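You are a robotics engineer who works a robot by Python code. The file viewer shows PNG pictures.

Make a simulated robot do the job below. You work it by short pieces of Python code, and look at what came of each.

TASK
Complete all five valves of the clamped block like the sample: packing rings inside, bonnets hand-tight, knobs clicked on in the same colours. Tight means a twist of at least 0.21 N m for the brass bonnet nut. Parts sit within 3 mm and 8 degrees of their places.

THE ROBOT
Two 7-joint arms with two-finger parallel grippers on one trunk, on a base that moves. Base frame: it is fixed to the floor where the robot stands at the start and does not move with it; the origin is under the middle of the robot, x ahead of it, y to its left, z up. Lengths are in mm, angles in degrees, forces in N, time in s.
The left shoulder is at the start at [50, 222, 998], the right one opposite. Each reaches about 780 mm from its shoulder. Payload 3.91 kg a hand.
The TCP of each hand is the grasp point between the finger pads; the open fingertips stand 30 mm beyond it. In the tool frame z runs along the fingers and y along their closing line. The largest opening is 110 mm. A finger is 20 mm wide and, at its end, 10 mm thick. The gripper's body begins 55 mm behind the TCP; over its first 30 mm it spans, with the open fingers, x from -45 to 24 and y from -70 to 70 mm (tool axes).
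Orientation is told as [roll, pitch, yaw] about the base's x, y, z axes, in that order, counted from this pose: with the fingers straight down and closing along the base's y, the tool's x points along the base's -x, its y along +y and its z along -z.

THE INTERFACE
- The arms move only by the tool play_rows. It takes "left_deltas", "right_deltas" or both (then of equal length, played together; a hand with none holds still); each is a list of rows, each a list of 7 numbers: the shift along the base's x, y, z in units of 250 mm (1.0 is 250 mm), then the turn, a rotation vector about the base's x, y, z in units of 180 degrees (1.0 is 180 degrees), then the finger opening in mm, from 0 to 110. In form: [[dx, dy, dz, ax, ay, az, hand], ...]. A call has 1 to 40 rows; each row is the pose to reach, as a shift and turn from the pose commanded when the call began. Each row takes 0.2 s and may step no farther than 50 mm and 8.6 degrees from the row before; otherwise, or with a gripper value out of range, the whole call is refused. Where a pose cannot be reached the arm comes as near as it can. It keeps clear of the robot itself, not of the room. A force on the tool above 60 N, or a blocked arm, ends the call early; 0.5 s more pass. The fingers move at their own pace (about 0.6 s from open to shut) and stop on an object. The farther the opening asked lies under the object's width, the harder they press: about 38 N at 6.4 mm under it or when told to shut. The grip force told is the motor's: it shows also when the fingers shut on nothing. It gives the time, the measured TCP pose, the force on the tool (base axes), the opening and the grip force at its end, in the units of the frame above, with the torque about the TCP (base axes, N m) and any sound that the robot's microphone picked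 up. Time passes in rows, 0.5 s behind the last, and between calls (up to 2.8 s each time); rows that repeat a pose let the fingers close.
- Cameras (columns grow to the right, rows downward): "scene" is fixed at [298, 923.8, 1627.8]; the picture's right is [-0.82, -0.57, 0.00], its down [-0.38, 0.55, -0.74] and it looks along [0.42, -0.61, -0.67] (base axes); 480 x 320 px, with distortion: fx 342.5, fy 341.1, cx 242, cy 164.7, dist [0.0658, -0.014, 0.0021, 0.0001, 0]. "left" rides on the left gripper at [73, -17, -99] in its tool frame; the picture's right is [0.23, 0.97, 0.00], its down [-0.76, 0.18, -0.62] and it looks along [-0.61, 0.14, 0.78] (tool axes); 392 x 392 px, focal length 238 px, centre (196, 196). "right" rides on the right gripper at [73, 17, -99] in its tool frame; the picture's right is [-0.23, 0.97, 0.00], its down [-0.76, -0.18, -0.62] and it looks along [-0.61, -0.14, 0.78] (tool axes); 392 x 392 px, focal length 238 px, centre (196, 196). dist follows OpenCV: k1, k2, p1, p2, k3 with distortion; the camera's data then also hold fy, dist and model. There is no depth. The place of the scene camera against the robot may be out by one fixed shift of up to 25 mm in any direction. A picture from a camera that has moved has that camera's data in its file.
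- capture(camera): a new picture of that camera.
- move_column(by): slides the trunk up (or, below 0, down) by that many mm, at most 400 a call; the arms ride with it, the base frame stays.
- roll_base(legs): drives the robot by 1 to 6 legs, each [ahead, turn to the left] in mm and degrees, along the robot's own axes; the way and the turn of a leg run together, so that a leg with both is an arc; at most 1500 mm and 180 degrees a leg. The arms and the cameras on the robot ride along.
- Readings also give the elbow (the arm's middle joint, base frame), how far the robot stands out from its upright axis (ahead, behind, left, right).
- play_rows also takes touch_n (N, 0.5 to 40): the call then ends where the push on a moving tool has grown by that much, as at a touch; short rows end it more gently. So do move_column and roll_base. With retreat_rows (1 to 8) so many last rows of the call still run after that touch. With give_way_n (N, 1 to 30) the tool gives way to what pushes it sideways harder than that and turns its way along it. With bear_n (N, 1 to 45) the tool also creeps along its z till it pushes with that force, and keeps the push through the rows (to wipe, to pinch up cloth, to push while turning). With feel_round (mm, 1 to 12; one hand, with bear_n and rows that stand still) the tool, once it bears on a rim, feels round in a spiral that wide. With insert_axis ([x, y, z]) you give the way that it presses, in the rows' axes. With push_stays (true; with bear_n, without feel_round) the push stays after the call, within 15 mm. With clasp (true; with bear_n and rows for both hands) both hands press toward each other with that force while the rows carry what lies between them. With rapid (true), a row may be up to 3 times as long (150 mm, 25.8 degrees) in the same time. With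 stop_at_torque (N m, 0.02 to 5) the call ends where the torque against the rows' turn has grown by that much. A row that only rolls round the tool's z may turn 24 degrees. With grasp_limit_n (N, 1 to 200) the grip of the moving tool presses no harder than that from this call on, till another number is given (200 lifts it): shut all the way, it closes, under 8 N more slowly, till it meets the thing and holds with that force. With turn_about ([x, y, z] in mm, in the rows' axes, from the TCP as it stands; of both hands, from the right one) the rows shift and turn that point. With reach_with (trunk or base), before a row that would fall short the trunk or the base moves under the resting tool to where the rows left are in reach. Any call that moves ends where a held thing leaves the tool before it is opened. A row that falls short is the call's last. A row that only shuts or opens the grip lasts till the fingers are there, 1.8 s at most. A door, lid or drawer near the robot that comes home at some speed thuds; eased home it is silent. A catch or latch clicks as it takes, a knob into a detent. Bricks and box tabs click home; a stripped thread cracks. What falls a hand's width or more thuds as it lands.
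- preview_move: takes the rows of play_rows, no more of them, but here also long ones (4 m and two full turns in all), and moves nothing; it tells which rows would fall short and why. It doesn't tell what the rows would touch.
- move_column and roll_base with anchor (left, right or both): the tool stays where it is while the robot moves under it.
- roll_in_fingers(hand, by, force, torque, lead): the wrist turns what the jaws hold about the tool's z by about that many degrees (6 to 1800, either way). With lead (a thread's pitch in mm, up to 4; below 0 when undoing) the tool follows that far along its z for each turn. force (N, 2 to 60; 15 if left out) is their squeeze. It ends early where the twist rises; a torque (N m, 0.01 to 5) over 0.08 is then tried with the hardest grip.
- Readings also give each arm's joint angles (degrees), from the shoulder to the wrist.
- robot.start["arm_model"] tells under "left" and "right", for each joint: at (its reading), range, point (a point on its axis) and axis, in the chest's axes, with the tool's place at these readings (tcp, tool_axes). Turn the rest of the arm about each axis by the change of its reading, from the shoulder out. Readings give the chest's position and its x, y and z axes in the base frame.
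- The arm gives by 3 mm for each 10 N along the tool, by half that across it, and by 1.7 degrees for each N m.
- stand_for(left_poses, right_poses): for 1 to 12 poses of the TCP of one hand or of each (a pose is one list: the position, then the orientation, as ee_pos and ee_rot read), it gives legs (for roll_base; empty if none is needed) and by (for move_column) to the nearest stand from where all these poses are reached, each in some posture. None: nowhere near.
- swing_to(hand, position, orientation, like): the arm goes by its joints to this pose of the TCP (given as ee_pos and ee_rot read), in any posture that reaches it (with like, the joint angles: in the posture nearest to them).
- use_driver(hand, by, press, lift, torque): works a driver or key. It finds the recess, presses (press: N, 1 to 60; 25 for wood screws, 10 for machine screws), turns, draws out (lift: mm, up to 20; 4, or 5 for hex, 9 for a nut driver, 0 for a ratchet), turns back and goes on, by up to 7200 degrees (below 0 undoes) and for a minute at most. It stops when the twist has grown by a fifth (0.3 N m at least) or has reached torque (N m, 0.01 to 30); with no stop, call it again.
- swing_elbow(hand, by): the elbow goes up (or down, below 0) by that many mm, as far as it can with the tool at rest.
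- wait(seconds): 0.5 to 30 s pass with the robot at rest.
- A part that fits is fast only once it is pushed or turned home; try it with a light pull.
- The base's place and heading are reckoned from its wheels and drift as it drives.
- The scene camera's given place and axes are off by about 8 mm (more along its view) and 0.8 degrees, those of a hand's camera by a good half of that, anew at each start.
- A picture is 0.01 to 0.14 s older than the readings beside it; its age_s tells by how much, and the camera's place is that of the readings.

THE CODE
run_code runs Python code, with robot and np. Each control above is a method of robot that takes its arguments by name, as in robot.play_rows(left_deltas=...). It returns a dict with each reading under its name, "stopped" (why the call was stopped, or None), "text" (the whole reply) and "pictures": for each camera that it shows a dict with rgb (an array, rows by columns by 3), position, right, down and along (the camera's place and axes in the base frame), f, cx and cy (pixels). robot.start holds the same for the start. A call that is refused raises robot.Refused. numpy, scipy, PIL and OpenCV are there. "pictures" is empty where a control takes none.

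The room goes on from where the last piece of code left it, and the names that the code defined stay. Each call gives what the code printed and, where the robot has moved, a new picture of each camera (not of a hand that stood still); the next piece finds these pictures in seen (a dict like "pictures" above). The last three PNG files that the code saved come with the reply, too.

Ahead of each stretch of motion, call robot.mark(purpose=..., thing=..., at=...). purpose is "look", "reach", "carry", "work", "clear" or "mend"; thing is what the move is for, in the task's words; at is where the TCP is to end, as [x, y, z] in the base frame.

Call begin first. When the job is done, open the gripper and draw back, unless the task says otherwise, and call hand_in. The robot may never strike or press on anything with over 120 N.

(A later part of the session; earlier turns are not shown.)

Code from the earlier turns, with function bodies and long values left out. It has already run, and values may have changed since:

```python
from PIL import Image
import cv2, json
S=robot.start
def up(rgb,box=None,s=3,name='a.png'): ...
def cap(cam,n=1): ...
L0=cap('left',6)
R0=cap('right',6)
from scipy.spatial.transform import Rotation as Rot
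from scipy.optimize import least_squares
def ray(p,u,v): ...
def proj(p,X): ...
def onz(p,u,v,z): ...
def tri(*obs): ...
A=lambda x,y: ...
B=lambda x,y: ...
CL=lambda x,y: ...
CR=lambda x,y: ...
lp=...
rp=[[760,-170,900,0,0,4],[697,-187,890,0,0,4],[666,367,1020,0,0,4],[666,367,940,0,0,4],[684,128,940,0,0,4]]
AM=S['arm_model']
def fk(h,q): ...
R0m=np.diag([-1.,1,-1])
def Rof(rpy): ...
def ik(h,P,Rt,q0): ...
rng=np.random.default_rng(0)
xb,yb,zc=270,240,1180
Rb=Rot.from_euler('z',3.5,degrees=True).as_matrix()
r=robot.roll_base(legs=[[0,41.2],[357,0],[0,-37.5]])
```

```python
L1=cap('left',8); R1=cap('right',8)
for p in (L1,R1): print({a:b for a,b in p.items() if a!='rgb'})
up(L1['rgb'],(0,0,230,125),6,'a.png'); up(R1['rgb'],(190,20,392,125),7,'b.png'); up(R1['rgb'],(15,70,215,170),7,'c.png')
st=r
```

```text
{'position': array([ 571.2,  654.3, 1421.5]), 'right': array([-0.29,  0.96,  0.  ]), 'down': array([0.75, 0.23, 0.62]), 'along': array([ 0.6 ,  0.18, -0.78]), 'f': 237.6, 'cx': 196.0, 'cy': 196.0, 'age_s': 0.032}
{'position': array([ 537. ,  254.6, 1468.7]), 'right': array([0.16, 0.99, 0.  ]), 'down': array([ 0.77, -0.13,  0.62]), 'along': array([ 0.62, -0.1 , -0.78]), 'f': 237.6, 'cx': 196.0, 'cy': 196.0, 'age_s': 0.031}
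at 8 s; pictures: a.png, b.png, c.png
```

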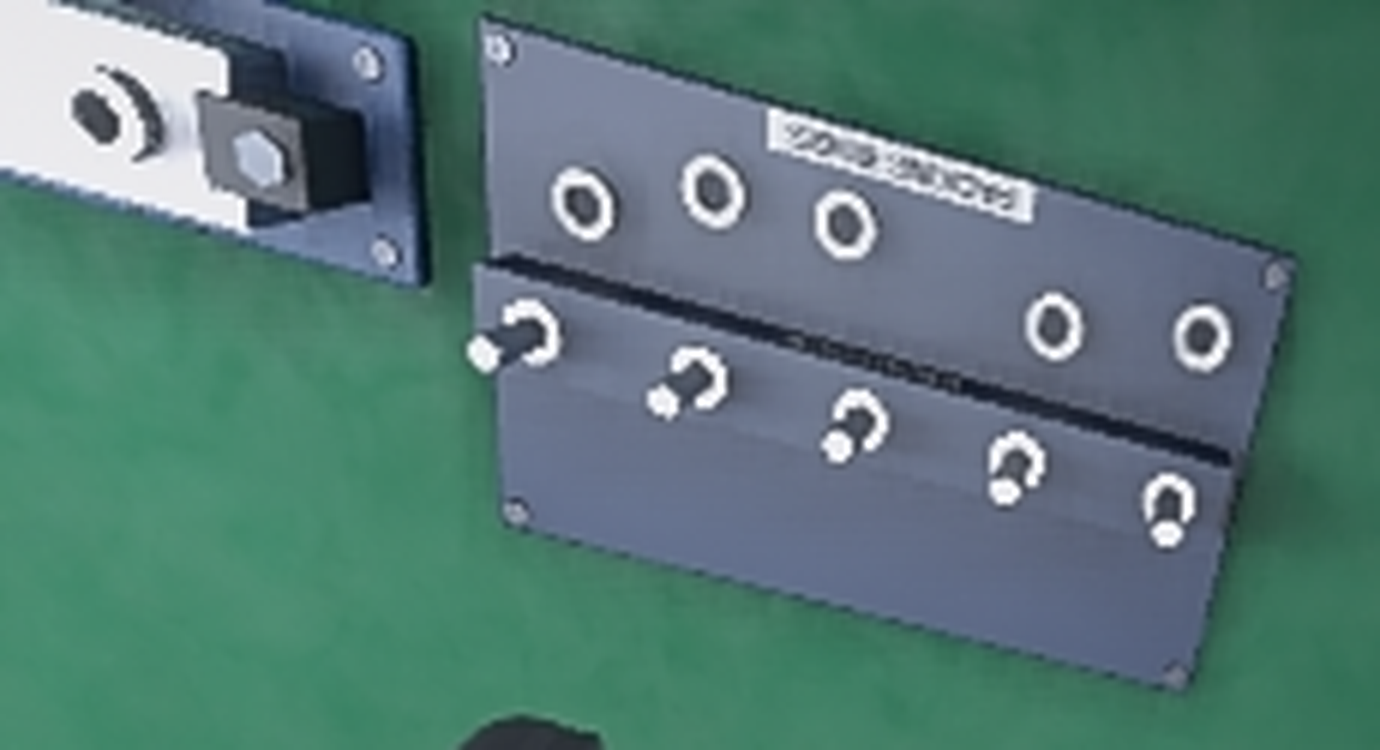

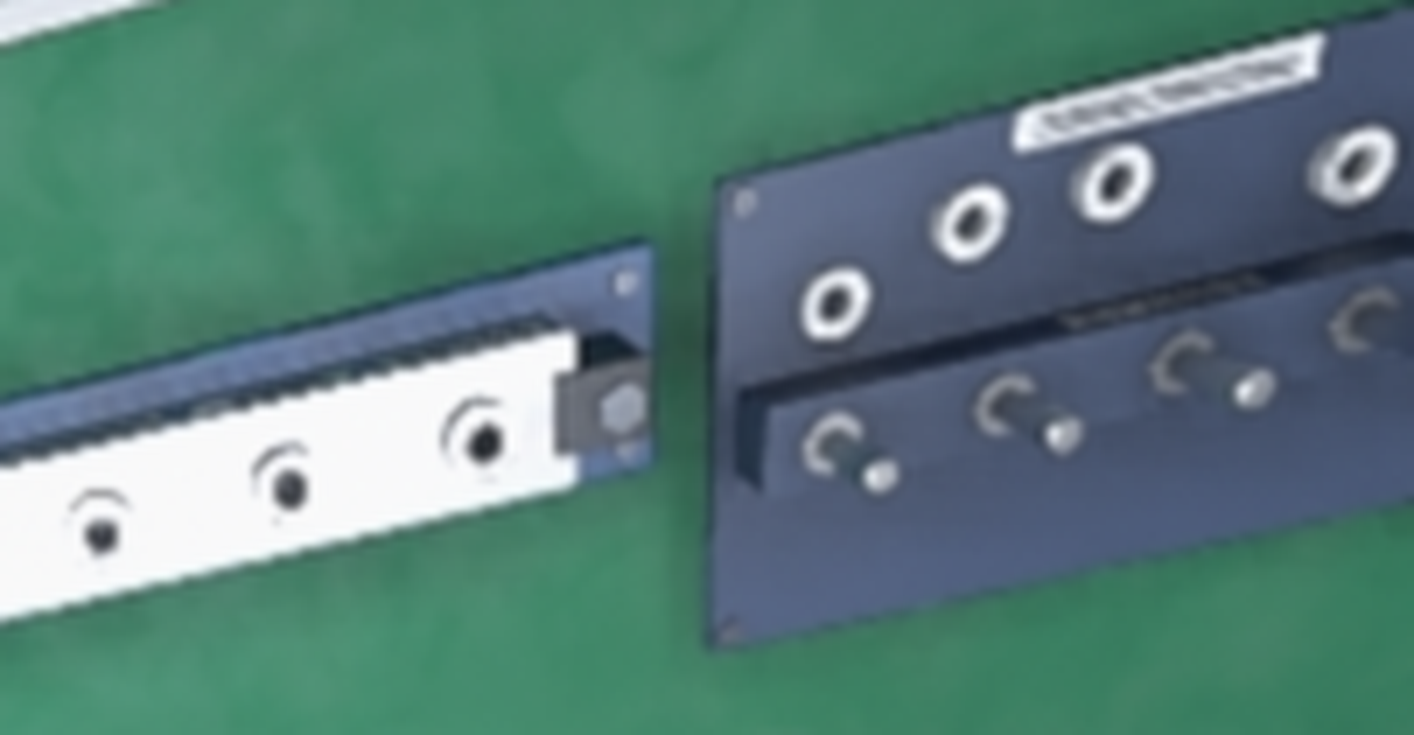

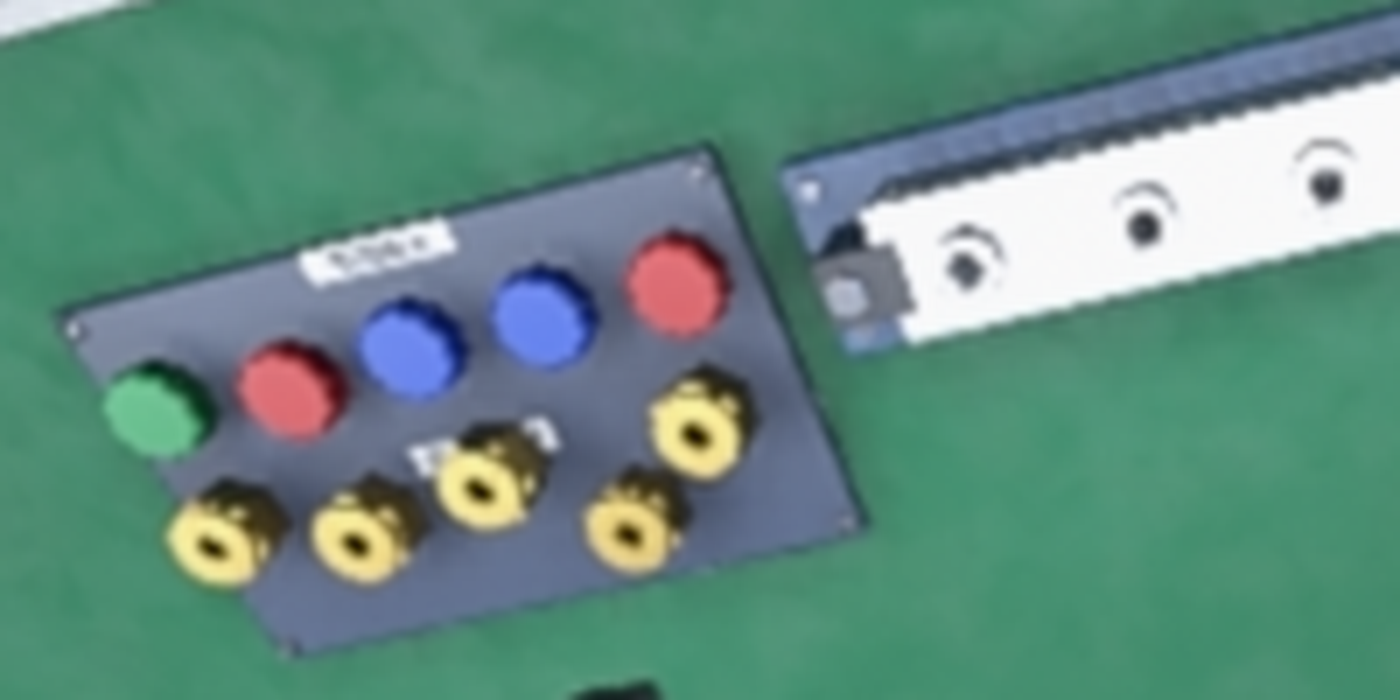

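```python
a=lambda x,y:(L1,x/6-.5,y/6-.5); b=lambda x,y:(R1,190+x/7-.5,20+y/7-.5); c=lambda x,y:(R1,15+x/7-.5,70+y/7-.5)
OB=dict(n1=[a(484,353),b(880,475),CL(769,390)],n2=[a(663,400),b(1063,435),CL(890,405)],n3=[a(838,446),b(1253,389),CL(1009,420)],n4=[a(1005,490),CL(1126,433)],n5=[a(1167,533),CL(1239,448)],
 r1=[a(583,205),b(836,304),CL(802,231)],r2=[a(712,191),b(971,223),CL(897,219)],r3=[a(845,225),b(1116,182),CL(988,231)],r4=[a(1054,326),b(1357,165),CL(1130,270)],
 b1=[a(96,117),b(484,442),CL(512,274)],b2=[b(290,489),CL(361,253)],b3=[b(101,535),CL(206,236)],b4=[c(1143,228),CR(945,770)],b5=[c(965,270),CR(808,797)],
 clampL=[a(261,158),b(622,407)],s1=[a(499,48),b(744,203),CL(753,151)],s2=[a(516,513),b(731,630),CL(711,364)],
 k1=[c(676,289),CR(556,785)],k5=[c(154,415),CR(172,866)],bo1=[c(696,436),CR(558,868)])
for n,o in OB.items(): print(n,*tri(*o[:2]),'|',*tri(*o))
print('r5',onz(*a(1202,338),868))
```

```text
n1 [703.1  479.42 942.57] [4.1, 4.1] | [703.98 478.25 935.73] [3.3, 6.3, 3.6]
n2 [700.43 530.75 942.5 ] [4.2, 4.2] | [701.31 530.34 935.78] [3.5, 6.2, 3.2]
n3 [697.31 582.76 941.71] [3.7, 3.7] | [698.16 582.86 935.87] [3.1, 5.3, 2.7]
n4 [692.86 634.04 934.41] [0.4, 0.4] | [692.86 634.04 934.41] [0.4, 0.4]
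n5 [690.13 686.38 935.14] [0.6, 0.6] | [690.13 686.38 935.14] [0.6, 0.6]
r1 [668.85 485.98 878.62] [4.6, 4.6] | [669.22 484.93 870.71] [3.8, 6.9, 3.7]
r2 [653.26 524.38 877.7 ] [4.5, 4.5] | [653.43 524.09 869.85] [3.7, 6.6, 3.4]
r3 [649.63 565.8  877.68] [4.2, 4.2] | [649.89 565.79 870.45] [3.5, 6.0, 3.1]
r4 [657.02 636.16 878.07] [4.0, 4.0] | [657.45 637.15 870.56] [3.4, 5.8, 2.9]
b1 [679.84 367.74 922.65] [4.4, 4.4] | [680.18 365.23 916.22] [3.4, 6.6, 3.8]
b2 [689.37 304.97 908.88] [5.3, 5.3] | [689.37 304.97 908.88] [5.3, 5.3]
b3 [692.9  244.11 910.01] [5.2, 5.2] | [692.9  244.11 910.01] [5.2, 5.2]
b4 [696.96 189.14 915.74] [0.9, 0.9] | [696.96 189.14 915.74] [0.9, 0.9]
b5 [701.08 128.26 914.61] [0.6, 0.6] | [701.08 128.26 914.61] [0.6, 0.6]
clampL [677.32 409.61 919.37] [4.7, 4.7] | [677.32 409.61 919.37] [4.7, 4.7]
s1 [637.26 457.59 870.97] [5.0, 5.0] | [637.15 455.86 862.06] [3.9, 7.7, 4.4]
s2 [771.1  464.76 871.83] [4.0, 4.0] | [772.92 463.39 862.96] [3.0, 6.8, 4.2]
k1 [703.06  15.55 875.6 ] [0.5, 0.5] | [703.06  15.55 875.6 ] [0.5, 0.5]
k5 [ 716.12 -194.75  874.3 ] [1.0, 1.0] | [ 716.12 -194.75  874.3 ] [1.0, 1.0]
bo1 [750.8    8.58 889.34] [0.3, 0.3] | [750.8    8.58 889.34] [0.3, 0.3]
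r5 [643.35 684.83 868.  ]
at 8 s; pictures: none, as the robot has not moved
```

```python
def chest(st): return np.array(st['chest position']), np.array(st['chest axes']).T
c0,Rc=chest(st)
print(Rc, Rc@fk('left',st['left_joint angles'])[0]+c0, st['left_ee_pos'], Rc@fk('right',st['right_joint angles'])[0]+c0, st['right_ee_pos'])
def ikw(h,P,rpy,q0): return ik(h,Rc.T@(np.array(P)-c0),Rc.T@Rof(rpy),np.array(q0,float))
q1,e=ikw('left',[690,470,1060],[0,0,4],[94,40,-100,105,92,-79,70]); print(q1,e)
q0=np.array(st['left_joint angles'])
for s in np.linspace(0,1,9):
    p,R,pts=fk('left',q0+(q1-q0)*s); print(round(s,2),Rc@p+c0,(Rc@R)[:,2],Rc@pts[3]+c0)
for P in [[700,128,950],[700,128,1030],[680,367,950],[690,686,950],[643,685,895]]:
    print(P,*ikw('left',P,[0,0,4],q1))
```

```text
[[ 1.   -0.07  0.  ]
 [ 0.07  1.    0.  ]
 [ 0.   -0.    1.  ]] [ 643.47  675.58 1323.68] [642.1, 676.7, 1323.1] [ 611.4   241.77 1371.5 ] [611.3, 242.7, 1370.8]
[ 112.71   47.11 -100.31  102.38  106.34  -93.12   54.52] 0.0007273400944963591
0.0 [ 643.47  675.58 1323.68] [-0. -0. -1.] [ 392.58  630.71 1378.16]
0.12 [ 567.17  771.85 1297.13] [ 0.08 -0.07 -0.99] [ 319.71  678.81 1352.58]
0.25 [ 518.27  824.81 1224.02] [ 0.12 -0.2  -0.97] [ 271.37  717.2  1298.92]
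0.38 [ 516.5   827.9  1134.12] [ 0.13 -0.35 -0.93] [ 258.27  744.13 1232.92]
0.5 [ 556.59  784.25 1061.11] [ 0.08 -0.47 -0.88] [ 281.71  758.25 1173.55]
0.62 [ 614.12  706.34 1024.65] [ 0.   -0.51 -0.86] [ 333.26  758.72 1137.68]
0.75 [ 661.98  613.64 1023.01] [-0.08 -0.44 -0.89] [ 397.42  745.3  1135.59]
0.88 [ 686.06  528.33 1039.94] [-0.09 -0.26 -0.96] [ 455.9   718.5  1168.48]
1.0 [ 690.  470. 1060.] [-0. -0. -1.] [ 492.55  679.57 1228.72]
[700, 128, 950] [ 92.27 -12.61 -94.89  64.25  94.35 -86.13  76.81] 0.002203013097686753
[700, 128, 1030] [103.51 -13.03 -93.71  62.2  104.78 -90.23  75.02] 0.0024825008851876527
[680, 367, 950] [ 96.77  32.96 -99.81 105.37  93.89 -82.63  71.87] 0.0003552247279408074
[690, 686, 950] [ 90.05  70.06 -91.61  89.09  90.04 -88.44  19.22] 0.0005937272471741985
[643, 685, 895] [ 75.31  77.8  -84.76  99.26  85.45 -81.5   21.86] 0.00039897323636922026
at 8 s; pictures: none, as the robot has not moved
```

```python
robot.mark(purpose='reach',thing='needle',at=[700,478,940])
try:
    r=robot.swing_to(hand='left',position=[700,478,1060],orientation=[0,0,4],like=[112,47,-100,102,106,-93,55]); print(r['text']); st=r
except robot.Refused as e: print('refused',e)
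```

```text
time_s: 14.0
left_ee_pos: [701.0, 478.1, 1060.4]
left_ee_rot: [0.0, 0.2, 3.9]
left_wrist_force: [0.2, -0.2, 0.4]
left_torque: [0.0, 0.04, 0.01]
left_finger_gap: 110.3
left_gripper_force: 0.0
left_joint angles: [109.0, 47.1, -96.1, 99.5, 104.2, -95.8, 52.5]
left_elbow: [494.6, 681.5, 1217.0]
right_ee_pos: [611.6, 242.5, 1370.5]
right_ee_rot: [0.1, -0.2, 3.7]
right_wrist_force: [-1.0, -0.4, -0.3]
right_torque: [0.01, 0.01, -0.02]
right_finger_gap: 110.1
right_gripper_force: 0.1
right_joint angles: [157.5, 0.1, -118.3, 51.5, -22.0, 115.5, -130.2]
right_elbow: [454.5, 43.9, 1418.2]
trunk travel left (down, up): [-390.0, 93.0]
robot x, y, heading: [271.8, 233.9, 3.9]
stands out: [494.0, 293.0, 491.0, 293.0]
chest position: [270.0, 236.9, 1148.0]
chest axes: [[0.9978, 0.0658, -0.0001], [-0.0658, 0.9978, -0.0001], [0.0001, 0.0001, 1.0]]
at 14 s; pictures: scene, left
```

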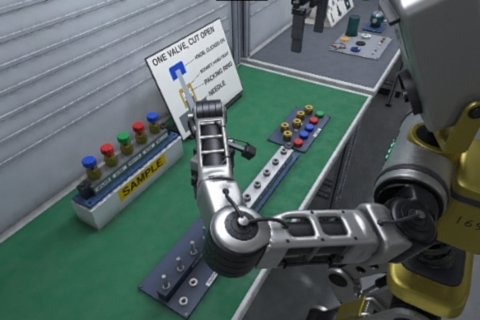

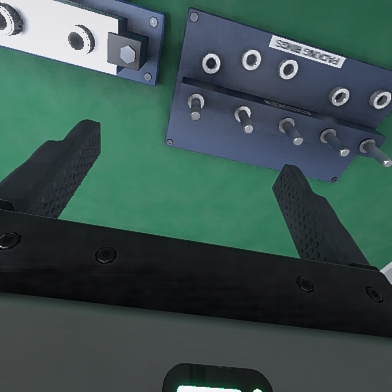

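```python
def snap(h,n=6):
    p=cap(h,n); p['tcp']=np.array(st[h+'_ee_pos']); p['rot']=np.array(st[h+'_ee_rot']); p['gap']=st[h+'_finger_gap']; p['hand']=h; return p
L2=snap('left',8)
print({a:(np.round(b,4).tolist() if isinstance(b,np.ndarray) else b) for a,b in L2.items() if a!='rgb'})
up(L2['rgb'],(160,0,392,190),6,'a.png'); up(L2['rgb'],(0,0,180,100),8,'b.png')
g=(255*(L2['rgb']/255.)**.55).astype(np.uint8)
a_=up(g,(50,105,120,175),10,'c.png'); b_=up(g,(255,150,325,220),10,'c.png')
im=Image.new('RGB',(1400,700)); im.paste(a_,(0,0)); im.paste(b_,(700,0)); im.save('c.png')
```

```text
{'position': [629.6, 455.9, 1158.9], 'right': [-0.2932, 0.956, 0.0012], 'down': [0.7501, 0.2294, 0.6204], 'along': [0.5929, 0.1828, -0.7843], 'f': 237.6, 'cx': 196.0, 'cy': 196.0, 'age_s': 0.047, 'tcp': [701.0, 478.1, 1060.4], 'rot': [0.0, 0.2, 3.9], 'gap': 110.3, 'hand': 'left'}
at 14 s; pictures: a.png, b.png, c.png
```

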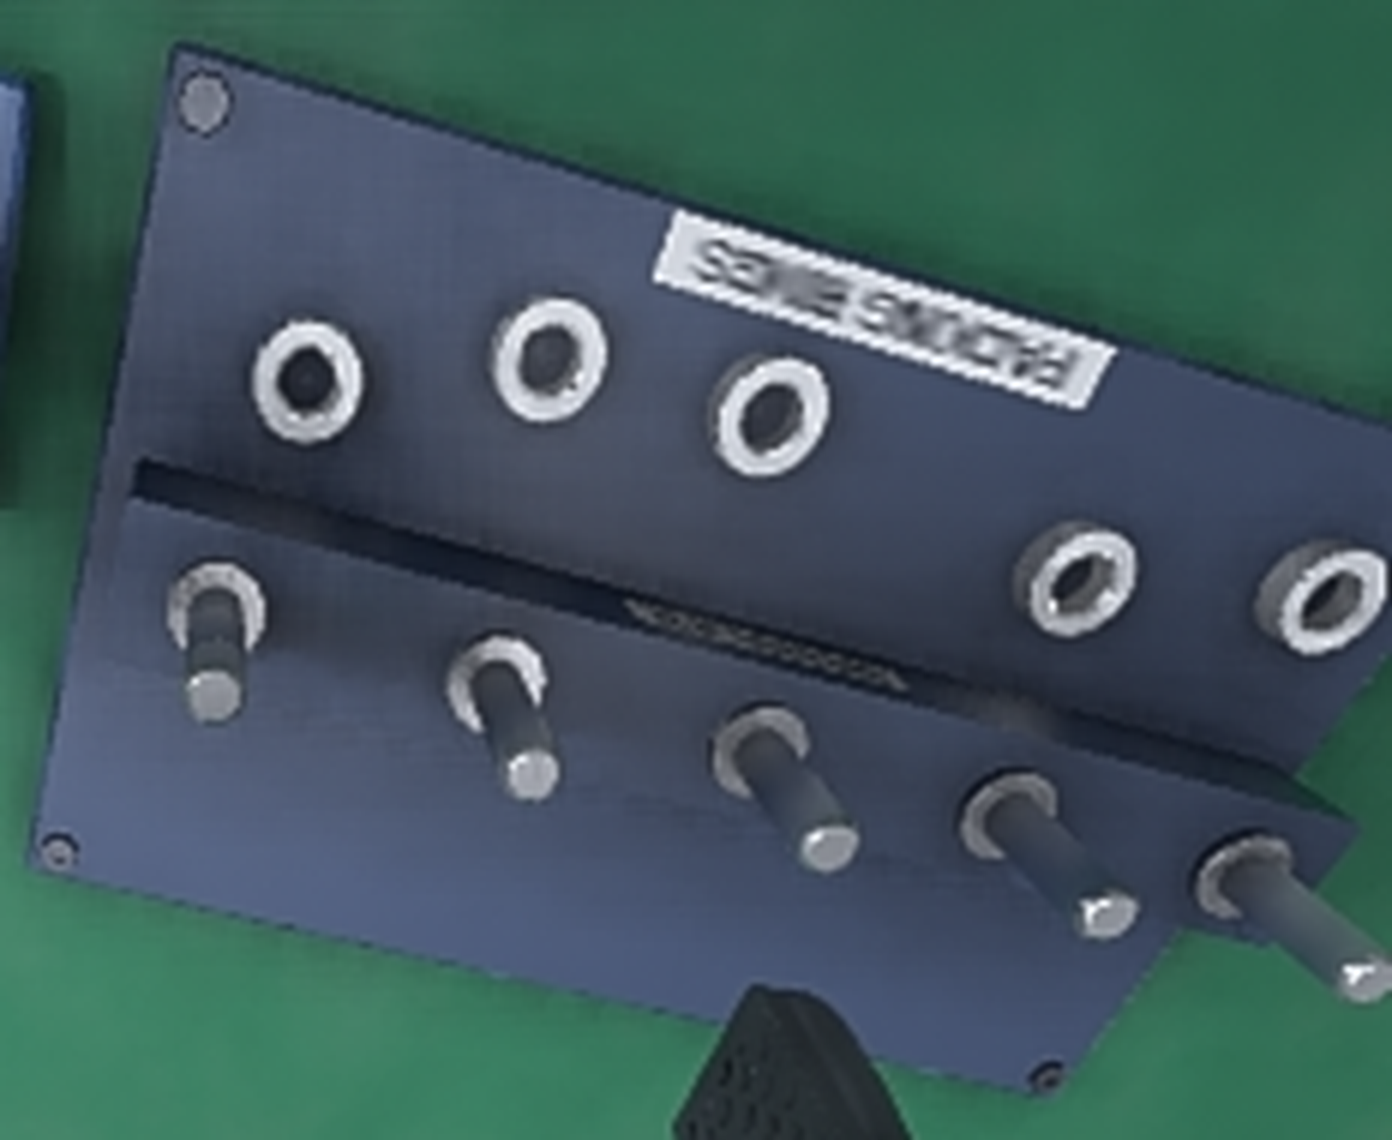

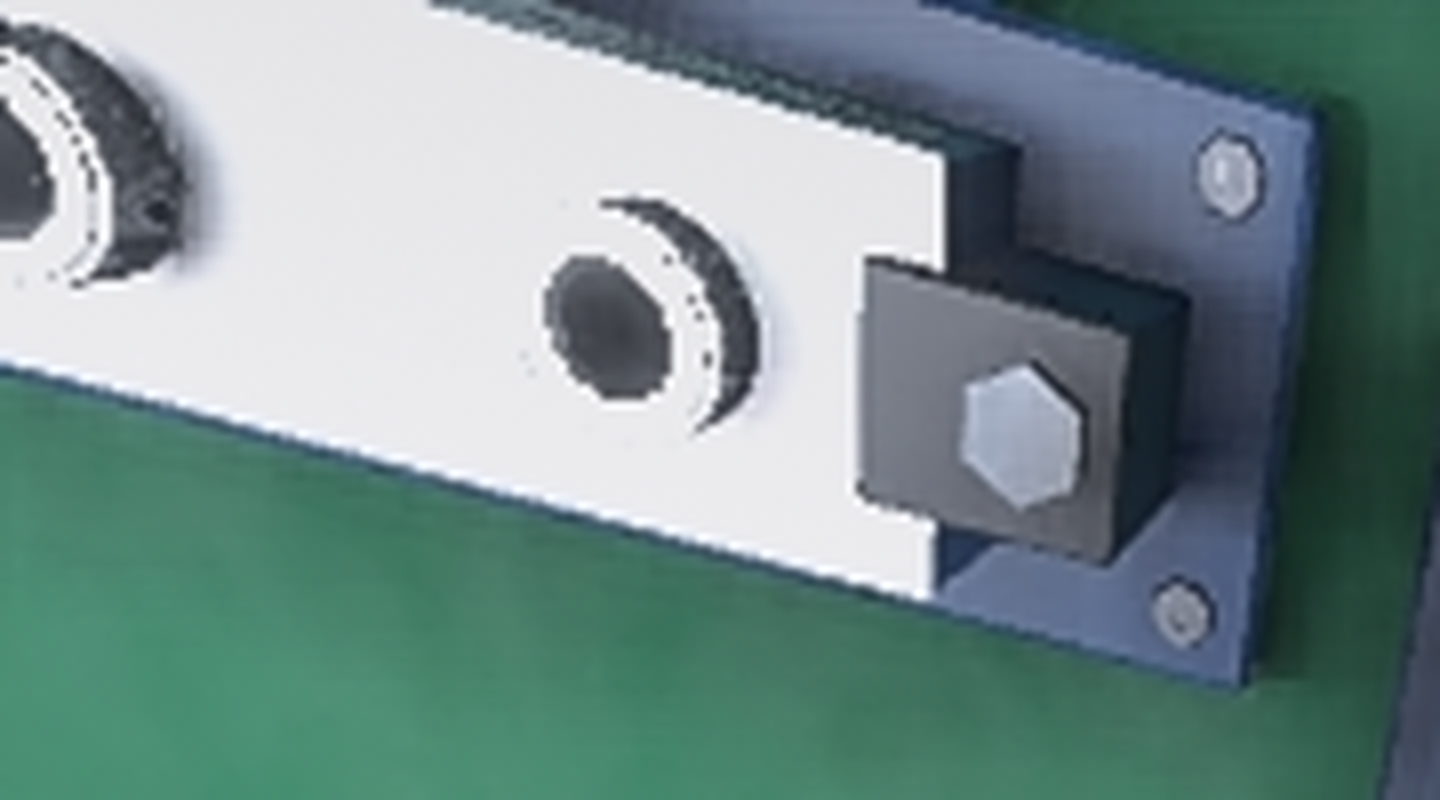

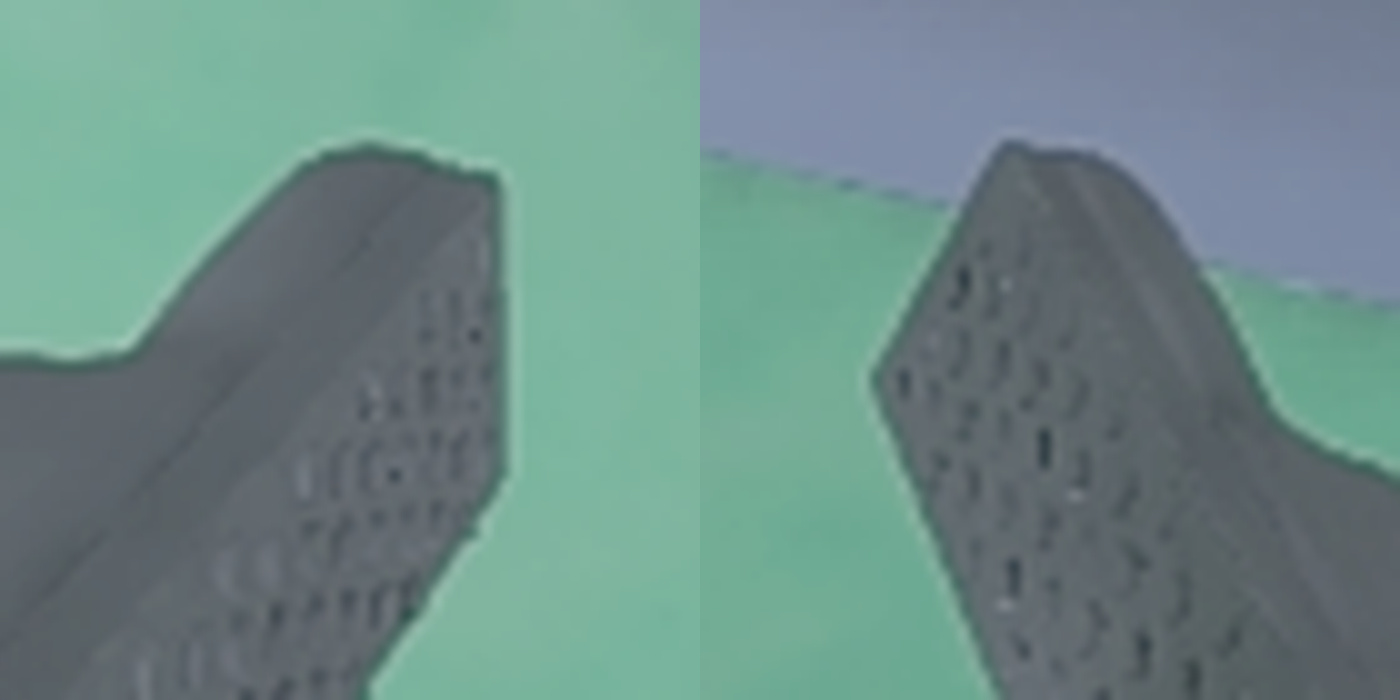

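```python
def camR(p): return np.array([p['right'],p['down'],p['along']]).T
def orth(M):
    U,_,V=np.linalg.svd(M); return U@V
for p,h,s_ in ((L0,'left',S),(R0,'right',S)):
    p['tcp']=np.array(s_[h+'_ee_pos']); p['rot']=np.array(s_[h+'_ee_rot']); p['hand']=h; p['pre']=True
L1.update(tcp=np.array([642.1,676.7,1323.1]),rot=np.array([0,0,4.0]),hand='left'); R1.update(tcp=np.array([611.3,242.7,1370.8]),rot=np.array([.2,-.2,3.8]),hand='right')
for p in (L0,L1,L2,R0,R1):
    Rt=Rof(p['rot']); print(np.round(Rt.T@(p['position']-p['tcp']),2), np.round(Rt.T@camR(p),4).T.tolist())
ga=np.array([[0,0,0]])
g=(255*(R1['rgb']/255.)**.55).astype(np.uint8)
a_=up(g,(70,150,140,220),10,'c.png'); b_=up(g,(265,110,335,180),10,'c.png')
im=Image.new('RGB',(1400,700)); im.paste(a_,(0,0)); im.paste(b_,(700,0)); im.save('c.png')
```

```text
[ 73.3 -17.5 -98.3] [[0.228, 0.9736, -0.0011], [-0.7605, 0.1774, -0.6247], [-0.608, 0.1433, 0.7809]]
[ 72.29 -17.4  -98.4 ] [[0.2246, 0.9744, -0.0007], [-0.7622, 0.1753, -0.6232], [-0.6072, 0.1405, 0.7821]]
[ 73.09 -17.29 -98.25] [[0.2275, 0.9737, -0.0004], [-0.7618, 0.1779, -0.6231], [-0.6067, 0.1421, 0.7822]]
[ 73.1   16.47 -99.17] [[-0.2303, 0.9732, 0.0009], [-0.7619, -0.1797, -0.6222], [-0.6054, -0.1439, 0.7828]]
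[ 73.01  17.14 -98.1 ] [[-0.2276, 0.9737, 0.0006], [-0.7628, -0.1779, -0.6217], [-0.6053, -0.1419, 0.7833]]
at 14 s; pictures: c.png
```

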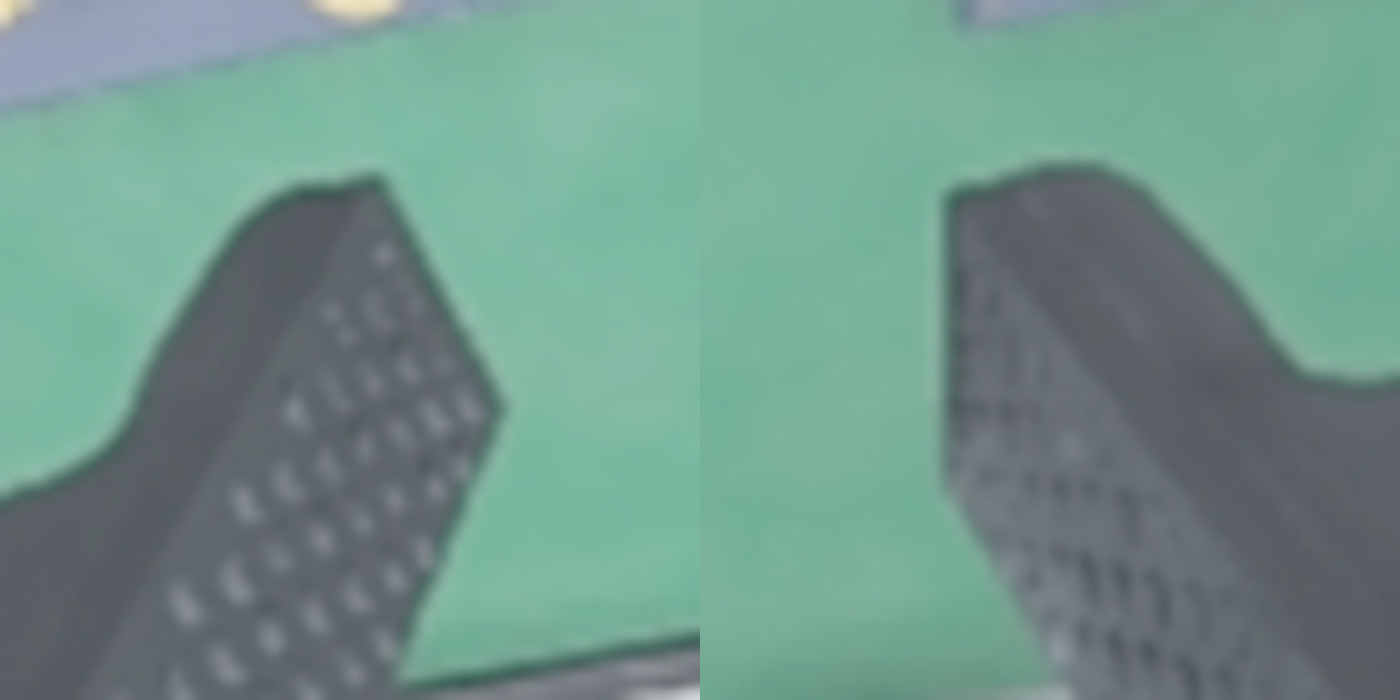

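```python
def mountR(s):
    al=np.array([-0.6065,0.1420*s,0.7823]); al/=np.linalg.norm(al); ri=np.array([0.2279*s,0.9737,0]); ri-=al*(ri@al); ri/=np.linalg.norm(ri)
    return np.array([ri,np.cross(al,ri),al]).T
MT={'left':(np.array([73,-17.1,-98.5]),mountR(1)),'right':(np.array([73,17.1,-98.5]),mountR(-1))}
def tool_of(p):
    t,Rm=MT[p['hand']]; Rt=orth(camR(p))@Rm.T; return np.array(p['position'])-Rt@t,Rt
PIC={'L0':L0,'R0':R0,'L1':L1,'R1':R1,'L2':L2}
OBS=[]   # (pic,name,u,v,sigma)
def nm(p): return [k for k,v in PIC.items() if v is p][0]
for n,o in OB.items():
    for p,u,v in o: OBS.append((nm(p),n,u,v,.4))
def add(pic,box,s,d,sig=.35):
    for n,(x,y) in d.items(): OBS.append((pic,n,box[0]+x/s-.5,box[1]+y/s-.5,sig))
add('L1',(0,0),6,dict(r5=(1202,338),s3=(1276,275),s4=(1177,676),t1=(367,63),t2=(384,250)))
add('L0',(40,160),5,dict(t1=(665,167),clampL=(616,274),s4=(1180,422)),.5)
add('R1',(190,20),7,dict(t1=(626,282),t2=(628,449)))
add('R1',(15,70),7,dict(b3=(1327,186),k2=(541,322),k3=(408,354),k4=(287,394),bo2=(629,535),bo3=(481,490),bo4=(356,543),bo5=(212,548),u1=(698,171),u2=(73,329),u3=(846,523),u4=(293,649),t3=(809,189),clampR=(847,296)))
add('R0',(130,170-110),5,dict(k2=(456,805),k3=(358,825),k4=(268,851),bo3=(396,906),u1=(580,710),u2=(118,811),t3=(659,718),clampR=(714,806)),.5)
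add('L2',(160,0),6,dict(s1=(204,102),s2=(58,851),s4=(1048,1078),r1=(308,382),r2=(552,360),r3=(770,416),r4=(1084,583),r5=(1333,601),n1=(214,695),n2=(533,773),n3=(830,847),n4=(1108,914),n5=(1366,978)))
add('L2',(0,0),8,dict(b1=(608,328),clampL=(1021,438),t1=(1228,177),t2=(1181,613)))
# finger corners: hand, tool xyz, u, v
FING=[('left',(10,-55.1,30),99.7,121.8),('left',(-10,-55.1,30),100.3,152.1),('left',(10,55.1,30),284.8,163.4),('left',(-10,55.1,30),271.4,187.4),
      ('right',(10,-55.1,30),107.8,166.8),('right',(-10,-55.1,30),120.3,190.6),('right',(10,55.1,30),288.8,128.4),('right',(-10,55.1,30),288.7,158.3)]
GROUPS=[['n1','n2','n3','n4','n5'],['r1','r2','r3','r4','r5'],['b1','b2','b3','b4','b5'],['k1','k2','k3','k4','k5'],['bo1','bo2','bo3','bo4','bo5'],['s1','s2','s3','s4'],['t1','t2','t3'],['u1','u2','u3','u4'],['clampL','clampR']]
Z0=dict(n=935,r=870,b=916,k=878,bo=892,s=862,t=866,u=862,clampL=915,clampR=915)
PT={}; CAL={'left':np.zeros(6),'right':np.zeros(6)}; EXTRA=[]
def fixed(p,cal=None,dp=None,drift=None):
    h=p['hand']; c=CAL[h] if cal is None else cal
    T,Rt=tool_of(p); t,Rm=MT[h]
    if dp is not None: T=T+dp[:3]; Rt=Rot.from_rotvec(np.radians(dp[3:])).as_matrix()@Rt
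    pos=T+Rt@(t+c[:3]); R=Rt@Rot.from_rotvec(np.radians(c[3:])).as_matrix()@Rm
    if drift is not None and p.get('pre'):
        D=Rot.from_euler('z',drift[2],degrees=True).as_matrix(); pos=D@pos+[drift[0],drift[1],0]; R=D@R
    q=dict(p); q.update(position=pos,right=R[:,0],down=R[:,1],along=R[:,2]); return q
def toolcam(h,cal=None):
    c=CAL[h] if cal is None else cal; t,Rm=MT[h]; R=Rot.from_rotvec(np.radians(c[3:])).as_matrix()@Rm
    return dict(position=t+c[:3],right=R[:,0],down=R[:,1],along=R[:,2],f=237.6,cx=196.,cy=196.)
def BA(verbose=True,sp=.3,sr=.05):
    import re
    names=sorted({o[1] for o in OBS}); pics=sorted({o[0] for o in OBS})
    for n in names:
        if n not in PT:
            o=[o for o in OBS if o[1]==n][-1]; PT[n]=onz(fixed(PIC[o[0]]),o[2],o[3],Z0.get(n,Z0.get(re.sub(r'\d','',n),900)))
    x0=np.r_[CAL['left'],CAL['right'],0,0,0,np.zeros(6*len(pics)),np.concatenate([PT[n] for n in names])]
    by={k:[o for o in OBS if o[0]==k] for k in pics}; ix={n:i for i,n in enumerate(names)}
    def un(x): return {'left':x[:6],'right':x[6:12]},x[12:15],x[15:15+6*len(pics)].reshape(-1,6),x[15+6*len(pics):].reshape(-1,3)
    def f(x):
        cal,dr,dp,P=un(x); r=[]
        for i,k in enumerate(pics):
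            q=fixed(PIC[k],cal[PIC[k]['hand']],dp[i],dr); o=by[k]
            r.append(((proj(q,P[[ix[a[1]] for a in o]])-np.array([a[2:4] for a in o]))/np.array([[a[4]] for a in o])).ravel())
        tc={h:toolcam(h,cal[h]) for h in cal}
        for h,X,u,v in FING: r.append((proj(tc[h],X)-[u,v])/.6)
        for h in cal: r.append(cal[h]/[3,3,3,.4,.4,.4])
        r.append(dr/[10,10,1]); r.append((dp/[sp,sp,sp,sr,sr,sr]).ravel())
        for g in GROUPS:
            z=np.array([P[ix[n],2] for n in g if n in ix])
            if len(z)>1: r.append((z-z.mean())/.1)
        b=np.array([P[ix['b%d'%i]] for i in range(1,6)]); r.append((np.diff(b,2,axis=0)/.1).ravel())
        for e in EXTRA: r.append(np.atleast_1d(e(lambda n:P[ix[n]])))
        return np.concatenate(r)
    s=least_squares(f,x0,loss='soft_l1',f_scale=2.)
    cal,dr,dp,P=un(s.x); CAL.update(cal); PT.update({n:P[ix[n]] for n in names})
    globals()['DP']=dict(zip(pics,dp))
    if verbose:
        C=np.linalg.inv(s.jac.T@s.jac); sd=np.sqrt(np.diag(C)); sP=un(sd)[3]
        print('cost',round(s.cost,1),'n',len(s.fun)-len(x0),'cal',cal,'sd',sd[:12],'drift',dr)
        k=0
        for i,pc in enumerate(pics):
            n=len(by[pc]); e=s.fun[k:k+2*n].reshape(-1,2); k+=2*n
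            print(pc,'dp',dp[i],'rms',round(float(np.sqrt((e**2).mean())),2),[(by[pc][j][1],e[j].round(1).tolist()) for j in range(n) if np.abs(e[j]).max()>2.5])
        print('fing',(s.fun[k:k+2*len(FING)]*.6))
        for n in names:
            if verbose is True or re.sub(r'\d','',n) in verbose: print(n,PT[n],sP[ix[n]])
BA()
```

```text
cost 22.8 n 147 cal {'left': array([-1.81,  2.34,  2.2 ,  0.27, -0.57, -0.3 ]), 'right': array([ 0.35, -0.43,  0.47,  0.02,  0.08, -0.01])} sd [0.38 0.35 0.45 0.09 0.11 0.13 0.4  0.37 0.46 0.09 0.1  0.13] drift [ 5.53  3.03 -0.03]
L0 dp [-0.05 -0.03  0.02 -0.    0.   -0.01] rms 0.49 []
L1 dp [ 0.04 -0.07  0.01 -0.02 -0.    0.01] rms 0.37 []
L2 dp [-0.02  0.05 -0.11  0.02 -0.01 -0.  ] rms 0.3 []
R0 dp [ 0.06  0.03 -0.02  0.01 -0.   -0.  ] rms 0.46 []
R1 dp [-0.03  0.02  0.1  -0.01  0.   -0.  ] rms 0.39 []
fing [ 0.11 -0.42  0.03  0.93  0.25 -0.7  -0.29  0.61 -0.21 -0.4   0.66  0.55 -0.14 -0.48 -0.32  0.24]
b1 [684.08 367.83 920.55] [0.62 0.56 1.11]
b2 [687.71 308.09 920.56] [0.66 0.55 1.11]
b3 [691.33 248.35 920.56] [0.77 0.6  1.11]
b4 [694.94 188.61 920.56] [0.92 0.71 1.11]
b5 [698.55 128.86 920.55] [1.11 0.85 1.12]
bo1 [746.97  10.76 895.95] [1.71 1.31 2.06]
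bo2 [780.35 -28.91 895.95] [1.78 1.69 2.06]
bo3 [754.56 -75.96 895.95] [1.8  1.65 2.06]
bo4 [ 766.63 -131.71  895.95] [1.91 2.05 2.06]
bo5 [ 759.66 -186.34  895.95] [1.99 2.26 2.06]
clampL [682.14 409.2  914.73] [0.64 0.55 1.42]
clampR [701.59  86.66 914.72] [1.33 1.06 1.42]
k1 [700.16  17.51 881.83] [1.52 1.23 1.83]
k2 [703.04 -33.86 881.83] [1.56 1.4  1.83]
k3 [706.02 -85.82 881.82] [1.65 1.56 1.83]
k4 [ 712.9  -136.36  881.83] [1.77 1.74 1.83]
k5 [ 712.44 -189.08  881.83] [1.92 1.92 1.83]
n1 [707.42 480.12 939.59] [0.6  0.47 0.86]
n2 [704.25 531.94 939.59] [0.62 0.5  0.86]
n3 [701.1  583.89 939.59] [0.66 0.56 0.86]
n4 [697.8  635.61 939.59] [0.71 0.67 0.86]
n5 [694.84 687.01 939.58] [0.79 0.8  0.86]
r1 [672.75 486.07 875.1 ] [0.66 0.54 1.02]
r2 [656.87 525.02 875.1 ] [0.66 0.56 1.02]
r3 [653.28 565.91 875.1 ] [0.69 0.61 1.02]
r4 [660.5  637.05 875.1 ] [0.78 0.72 1.02]
r5 [649.16 684.57 875.09] [0.86 0.84 1.02]
s1 [641.03 457.23 867.3 ] [0.62 0.56 1.16]
s2 [776.36 465.09 867.31] [0.88 0.62 1.16]
s3 [625.97 702.85 867.31] [1.04 0.92 1.16]
s4 [762.02 710.87 867.31] [1.07 1.   1.16]
t1 [656.21 421.06 872.18] [0.63 0.55 1.33]
t2 [705.71 424.03 872.18] [0.72 0.57 1.33]
t3 [677.34  72.12 872.18] [1.32 1.1  1.33]
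u1 [666.95  34.84 866.58] [1.45 1.23 2.26]
u2 [ 681.76 -210.53  866.58] [1.94 2.18 2.26]
u3 [801.94  42.82 866.58] [1.86 1.53 2.26]
u4 [ 819.07 -201.35  866.58] [2.31 2.43 2.26]
at 14 s; pictures: none, as the robot has not moved
```

```python
YAW=3.5
GAP={'left':110.,'right':110.}
def pose(h):
    p=robot.capture(camera=h)['pictures'][h]; p['hand']=h; return tool_of(p)
def curve(W,rad=25):
    W=[np.array(w,float) for w in W]; out=[W[0]]
    for i in range(1,len(W)-1):
        a,b,c=W[i-1],W[i],W[i+1]; la=np.linalg.norm(b-a); lc=np.linalg.norm(c-b)
        r_=rad[i-1] if np.ndim(rad) else rad
        if la<1e-6 or lc<1e-6: continue
        p0=b+(a-b)/la*min(r_,la*(.5 if i>1 else 1)); p1=b+(c-b)/lc*min(r_,lc*(.5 if i<len(W)-2 else 1))
        for t in np.linspace(0,1,12): out.append((1-t)**2*p0+2*t*(1-t)*b+t*t*p1)
    out.append(W[-1]); out=np.array(out); s=np.r_[0,np.cumsum(np.linalg.norm(np.diff(out,axis=0),axis=1))]
    return out,s
def plan(h,W,rpy=None,gap=None,step=30,rad=25,gspan=(0,.6),rspan=(0,1),n=None,start=None,hold=0,rstep=6.5):
    T,Rt=start if start is not None else pose(h)
    C,s=curve([T]+list(W),rad); L=s[-1]
    rv=np.zeros(3) if rpy is None else Rot.from_matrix(Rof(rpy)@Rt.T).as_rotvec()
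    ang=np.degrees(np.linalg.norm(rv))
    if n is None: n=int(max(2,np.ceil(1.35*L/step),np.ceil(1.35*ang/rstep/(rspan[1]-rspan[0]))))
    t=np.arange(1,n+1)/n; a=.26
    u=np.where(t<a,t*t/(2*a),np.where(t>1-a,1-a-(1-t)**2/(2*a),t-a/2))/(1-a)
    g0=GAP[h]; g1=g0 if gap is None else gap; rows=[]
    for ui in u:
        P=np.array([np.interp(ui*L,s,C[:,k]) for k in range(3)])
        fr=np.clip((ui-rspan[0])/(rspan[1]-rspan[0]),0,1); fg=np.clip((ui-gspan[0])/(gspan[1]-gspan[0]+1e-9),0,1)
        rows.append([*((P-T)/250),*(rv*fr/np.pi),float(g0+(g1-g0)*fg)])
    rows+= [rows[-1]]*hold
    return [[float(x) for x in r] for r in rows]
LOG=[]
def brief(r,h):
    hs=[h] if isinstance(h,str) else h
    for h in hs:
        T,Rt=pose(h); e=Rot.from_matrix(Rt@R0m.T).as_euler('xyz',degrees=True)
        print(h,'t',r['time_s'],'tcp',T,e,'read',r[h+'_ee_pos'],'F',r[h+'_wrist_force'],'M',r[h+'_torque'],'gap',r[h+'_finger_gap'],'grip',r[h+'_gripper_force'],'stop:',r['stopped'])
    for l in r['text'].split('\n'):
        if not l.startswith(('time_s','left_','right_','trunk travel','robot x','stands out','chest ','stopped')): print('   >',l)
def play(h,rows,quiet=False,**kw):
    global st
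    r=robot.play_rows(**{h+'_deltas':rows},**kw); st=r; GAP[h]=rows[-1][6]; LOG.append(r['text'])
    if not quiet: brief(r,h)
    return r
def go(h,W,rpy=None,gap=None,quiet=False,kw={},**k): return play(h,plan(h,W,rpy,gap,**k),quiet,**kw)
print(pose('left')[0])
N=PT['n1']
robot.mark(purpose='reach',thing='needle',at=[N[0],N[1],944])
r=go('left',[[N[0],N[1],980]],[0,0,YAW],30,gspan=(0,.9),step=25)
L3=snap('left'); PIC['L3']=L3
def overlay(p,pts,box,s,name,cal=True,gam=1):
    q=fixed(p) if cal else p
    im=np.array(up((255*(p['rgb']/255.)**gam).astype(np.uint8),box,s,name))
    for X in pts:
        u,v=proj(q,X); c=(int(round((u+.5-box[0])*s)),int(round((v+.5-box[1])*s)))
        cv2.drawMarker(im,c,(255,0,0),cv2.MARKER_CROSS,9,1)
    Image.fromarray(im).save(name)
overlay(L3,PT.values(),(0,0,392,260),3.6,'a.png')
```

```text
[ 700.94  477.91 1060.16]
left t 15.4 tcp [706.29 478.41 979.42] [-0.08 -0.11  3.83] read [706.2, 478.2, 980.8] F [0.0, -0.5, 0.3] M [0.03, 0.03, -0.01] gap 30.1 grip 0.0 stop: None
   > left joints allow a turn about the tool's z of: [220.0, -120.0]
at 15 s; pictures: scene, left, a.png
```

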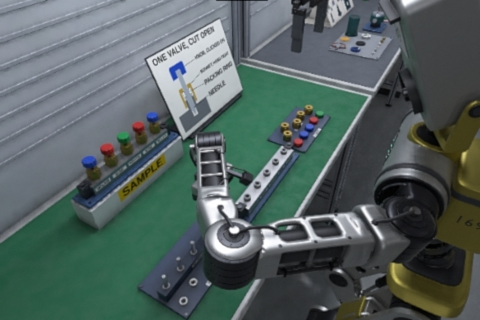

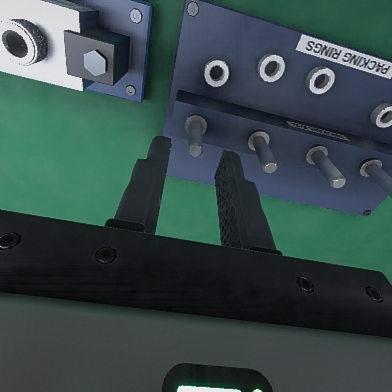

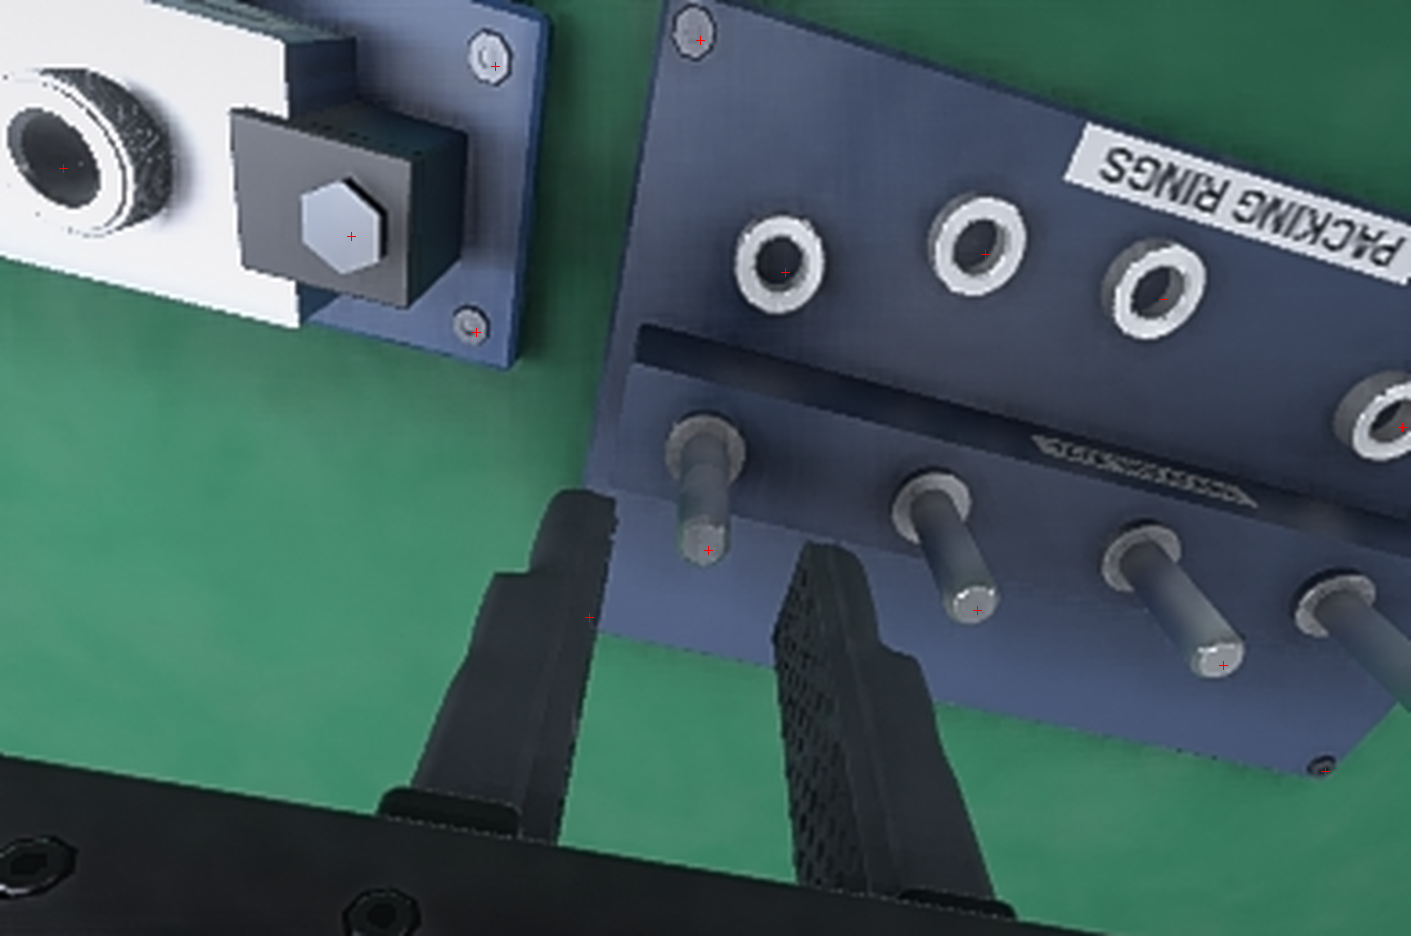

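```python
for i in range(3):
    r_=robot.capture(camera='left'); p=r_['pictures']['left']; p['hand']='left'; T,Rt=tool_of(p); print(T,Rot.from_matrix(Rt@R0m.T).as_euler('xyz',degrees=True),p['age_s'],list(r_.keys()))
print(LOG[-1])
c0,Rc=chest(st); p,R,_=fk('left',st['left_joint angles']); print(Rc@p+c0)
L3b=snap('left'); 
print(np.abs(L3b['rgb'].astype(int)-L3['rgb']).mean(), cv2.phaseCorrelate(L3['rgb'][:130].mean(2),L3b['rgb'][:130].mean(2)))
overlay(L3b,PT.values(),(0,0,200,180),7,'a.png',gam=.8)
overlay(L3b,PT.values(),(192,40,392,220),7,'b.png',gam=.8)
```

```text
[706.29 478.41 979.42] [-0.08 -0.11  3.83] 0.048 ['stopped', 'text', 'taken', 'pictures']
[706.29 478.41 979.42] [-0.08 -0.11  3.83] 0.048 ['stopped', 'text', 'taken', 'pictures']
[706.29 478.41 979.42] [-0.08 -0.11  3.83] 0.048 ['stopped', 'text', 'taken', 'pictures']
time_s: 15.4
left_ee_pos: [706.2, 478.2, 980.8]
left_ee_rot: [0.0, -0.2, 3.9]
left_wrist_force: [0.0, -0.5, 0.3]
left_torque: [0.03, 0.03, -0.01]
left_finger_gap: 30.1
left_gripper_force: 0.0
left_joint angles: [100.7, 47.9, -100.3, 101.4, 96.5, -86.3, 52.7]
left_elbow: [503.7, 685.4, 1187.3]
right_ee_pos: [611.6, 242.4, 1370.7]
right_ee_rot: [0.2, -0.2, 3.7]
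right_wrist_force: [-0.5, -0.1, -1.2]
right_torque: [0.03, 0.02, 0.02]
right_finger_gap: 110.1
right_gripper_force: 0.0
right_joint angles: [157.6, 0.4, -118.4, 52.3, -22.0, 115.0, -130.0]
right_elbow: [452.4, 41.7, 1420.7]
left joints allow a turn about the tool's z of: [220.0, -120.0]
trunk travel left (down, up): [-390.0, 93.0]
robot x, y, heading: [271.8, 233.8, 3.9]
stands out: [499.0, 293.0, 496.0, 293.0]
chest position: [269.1, 237.2, 1149.4]
chest axes: [[0.9978, 0.0658, 0.0], [-0.0658, 0.9978, 0.0], [0.0, 0.0, 1.0]]
[705.63 479.84 979.53]
1.7579372310148549 ((0.00065028805911993, 0.5025531814400637), 0.9997550102787238)
at 15 s; pictures: a.png, b.png
```

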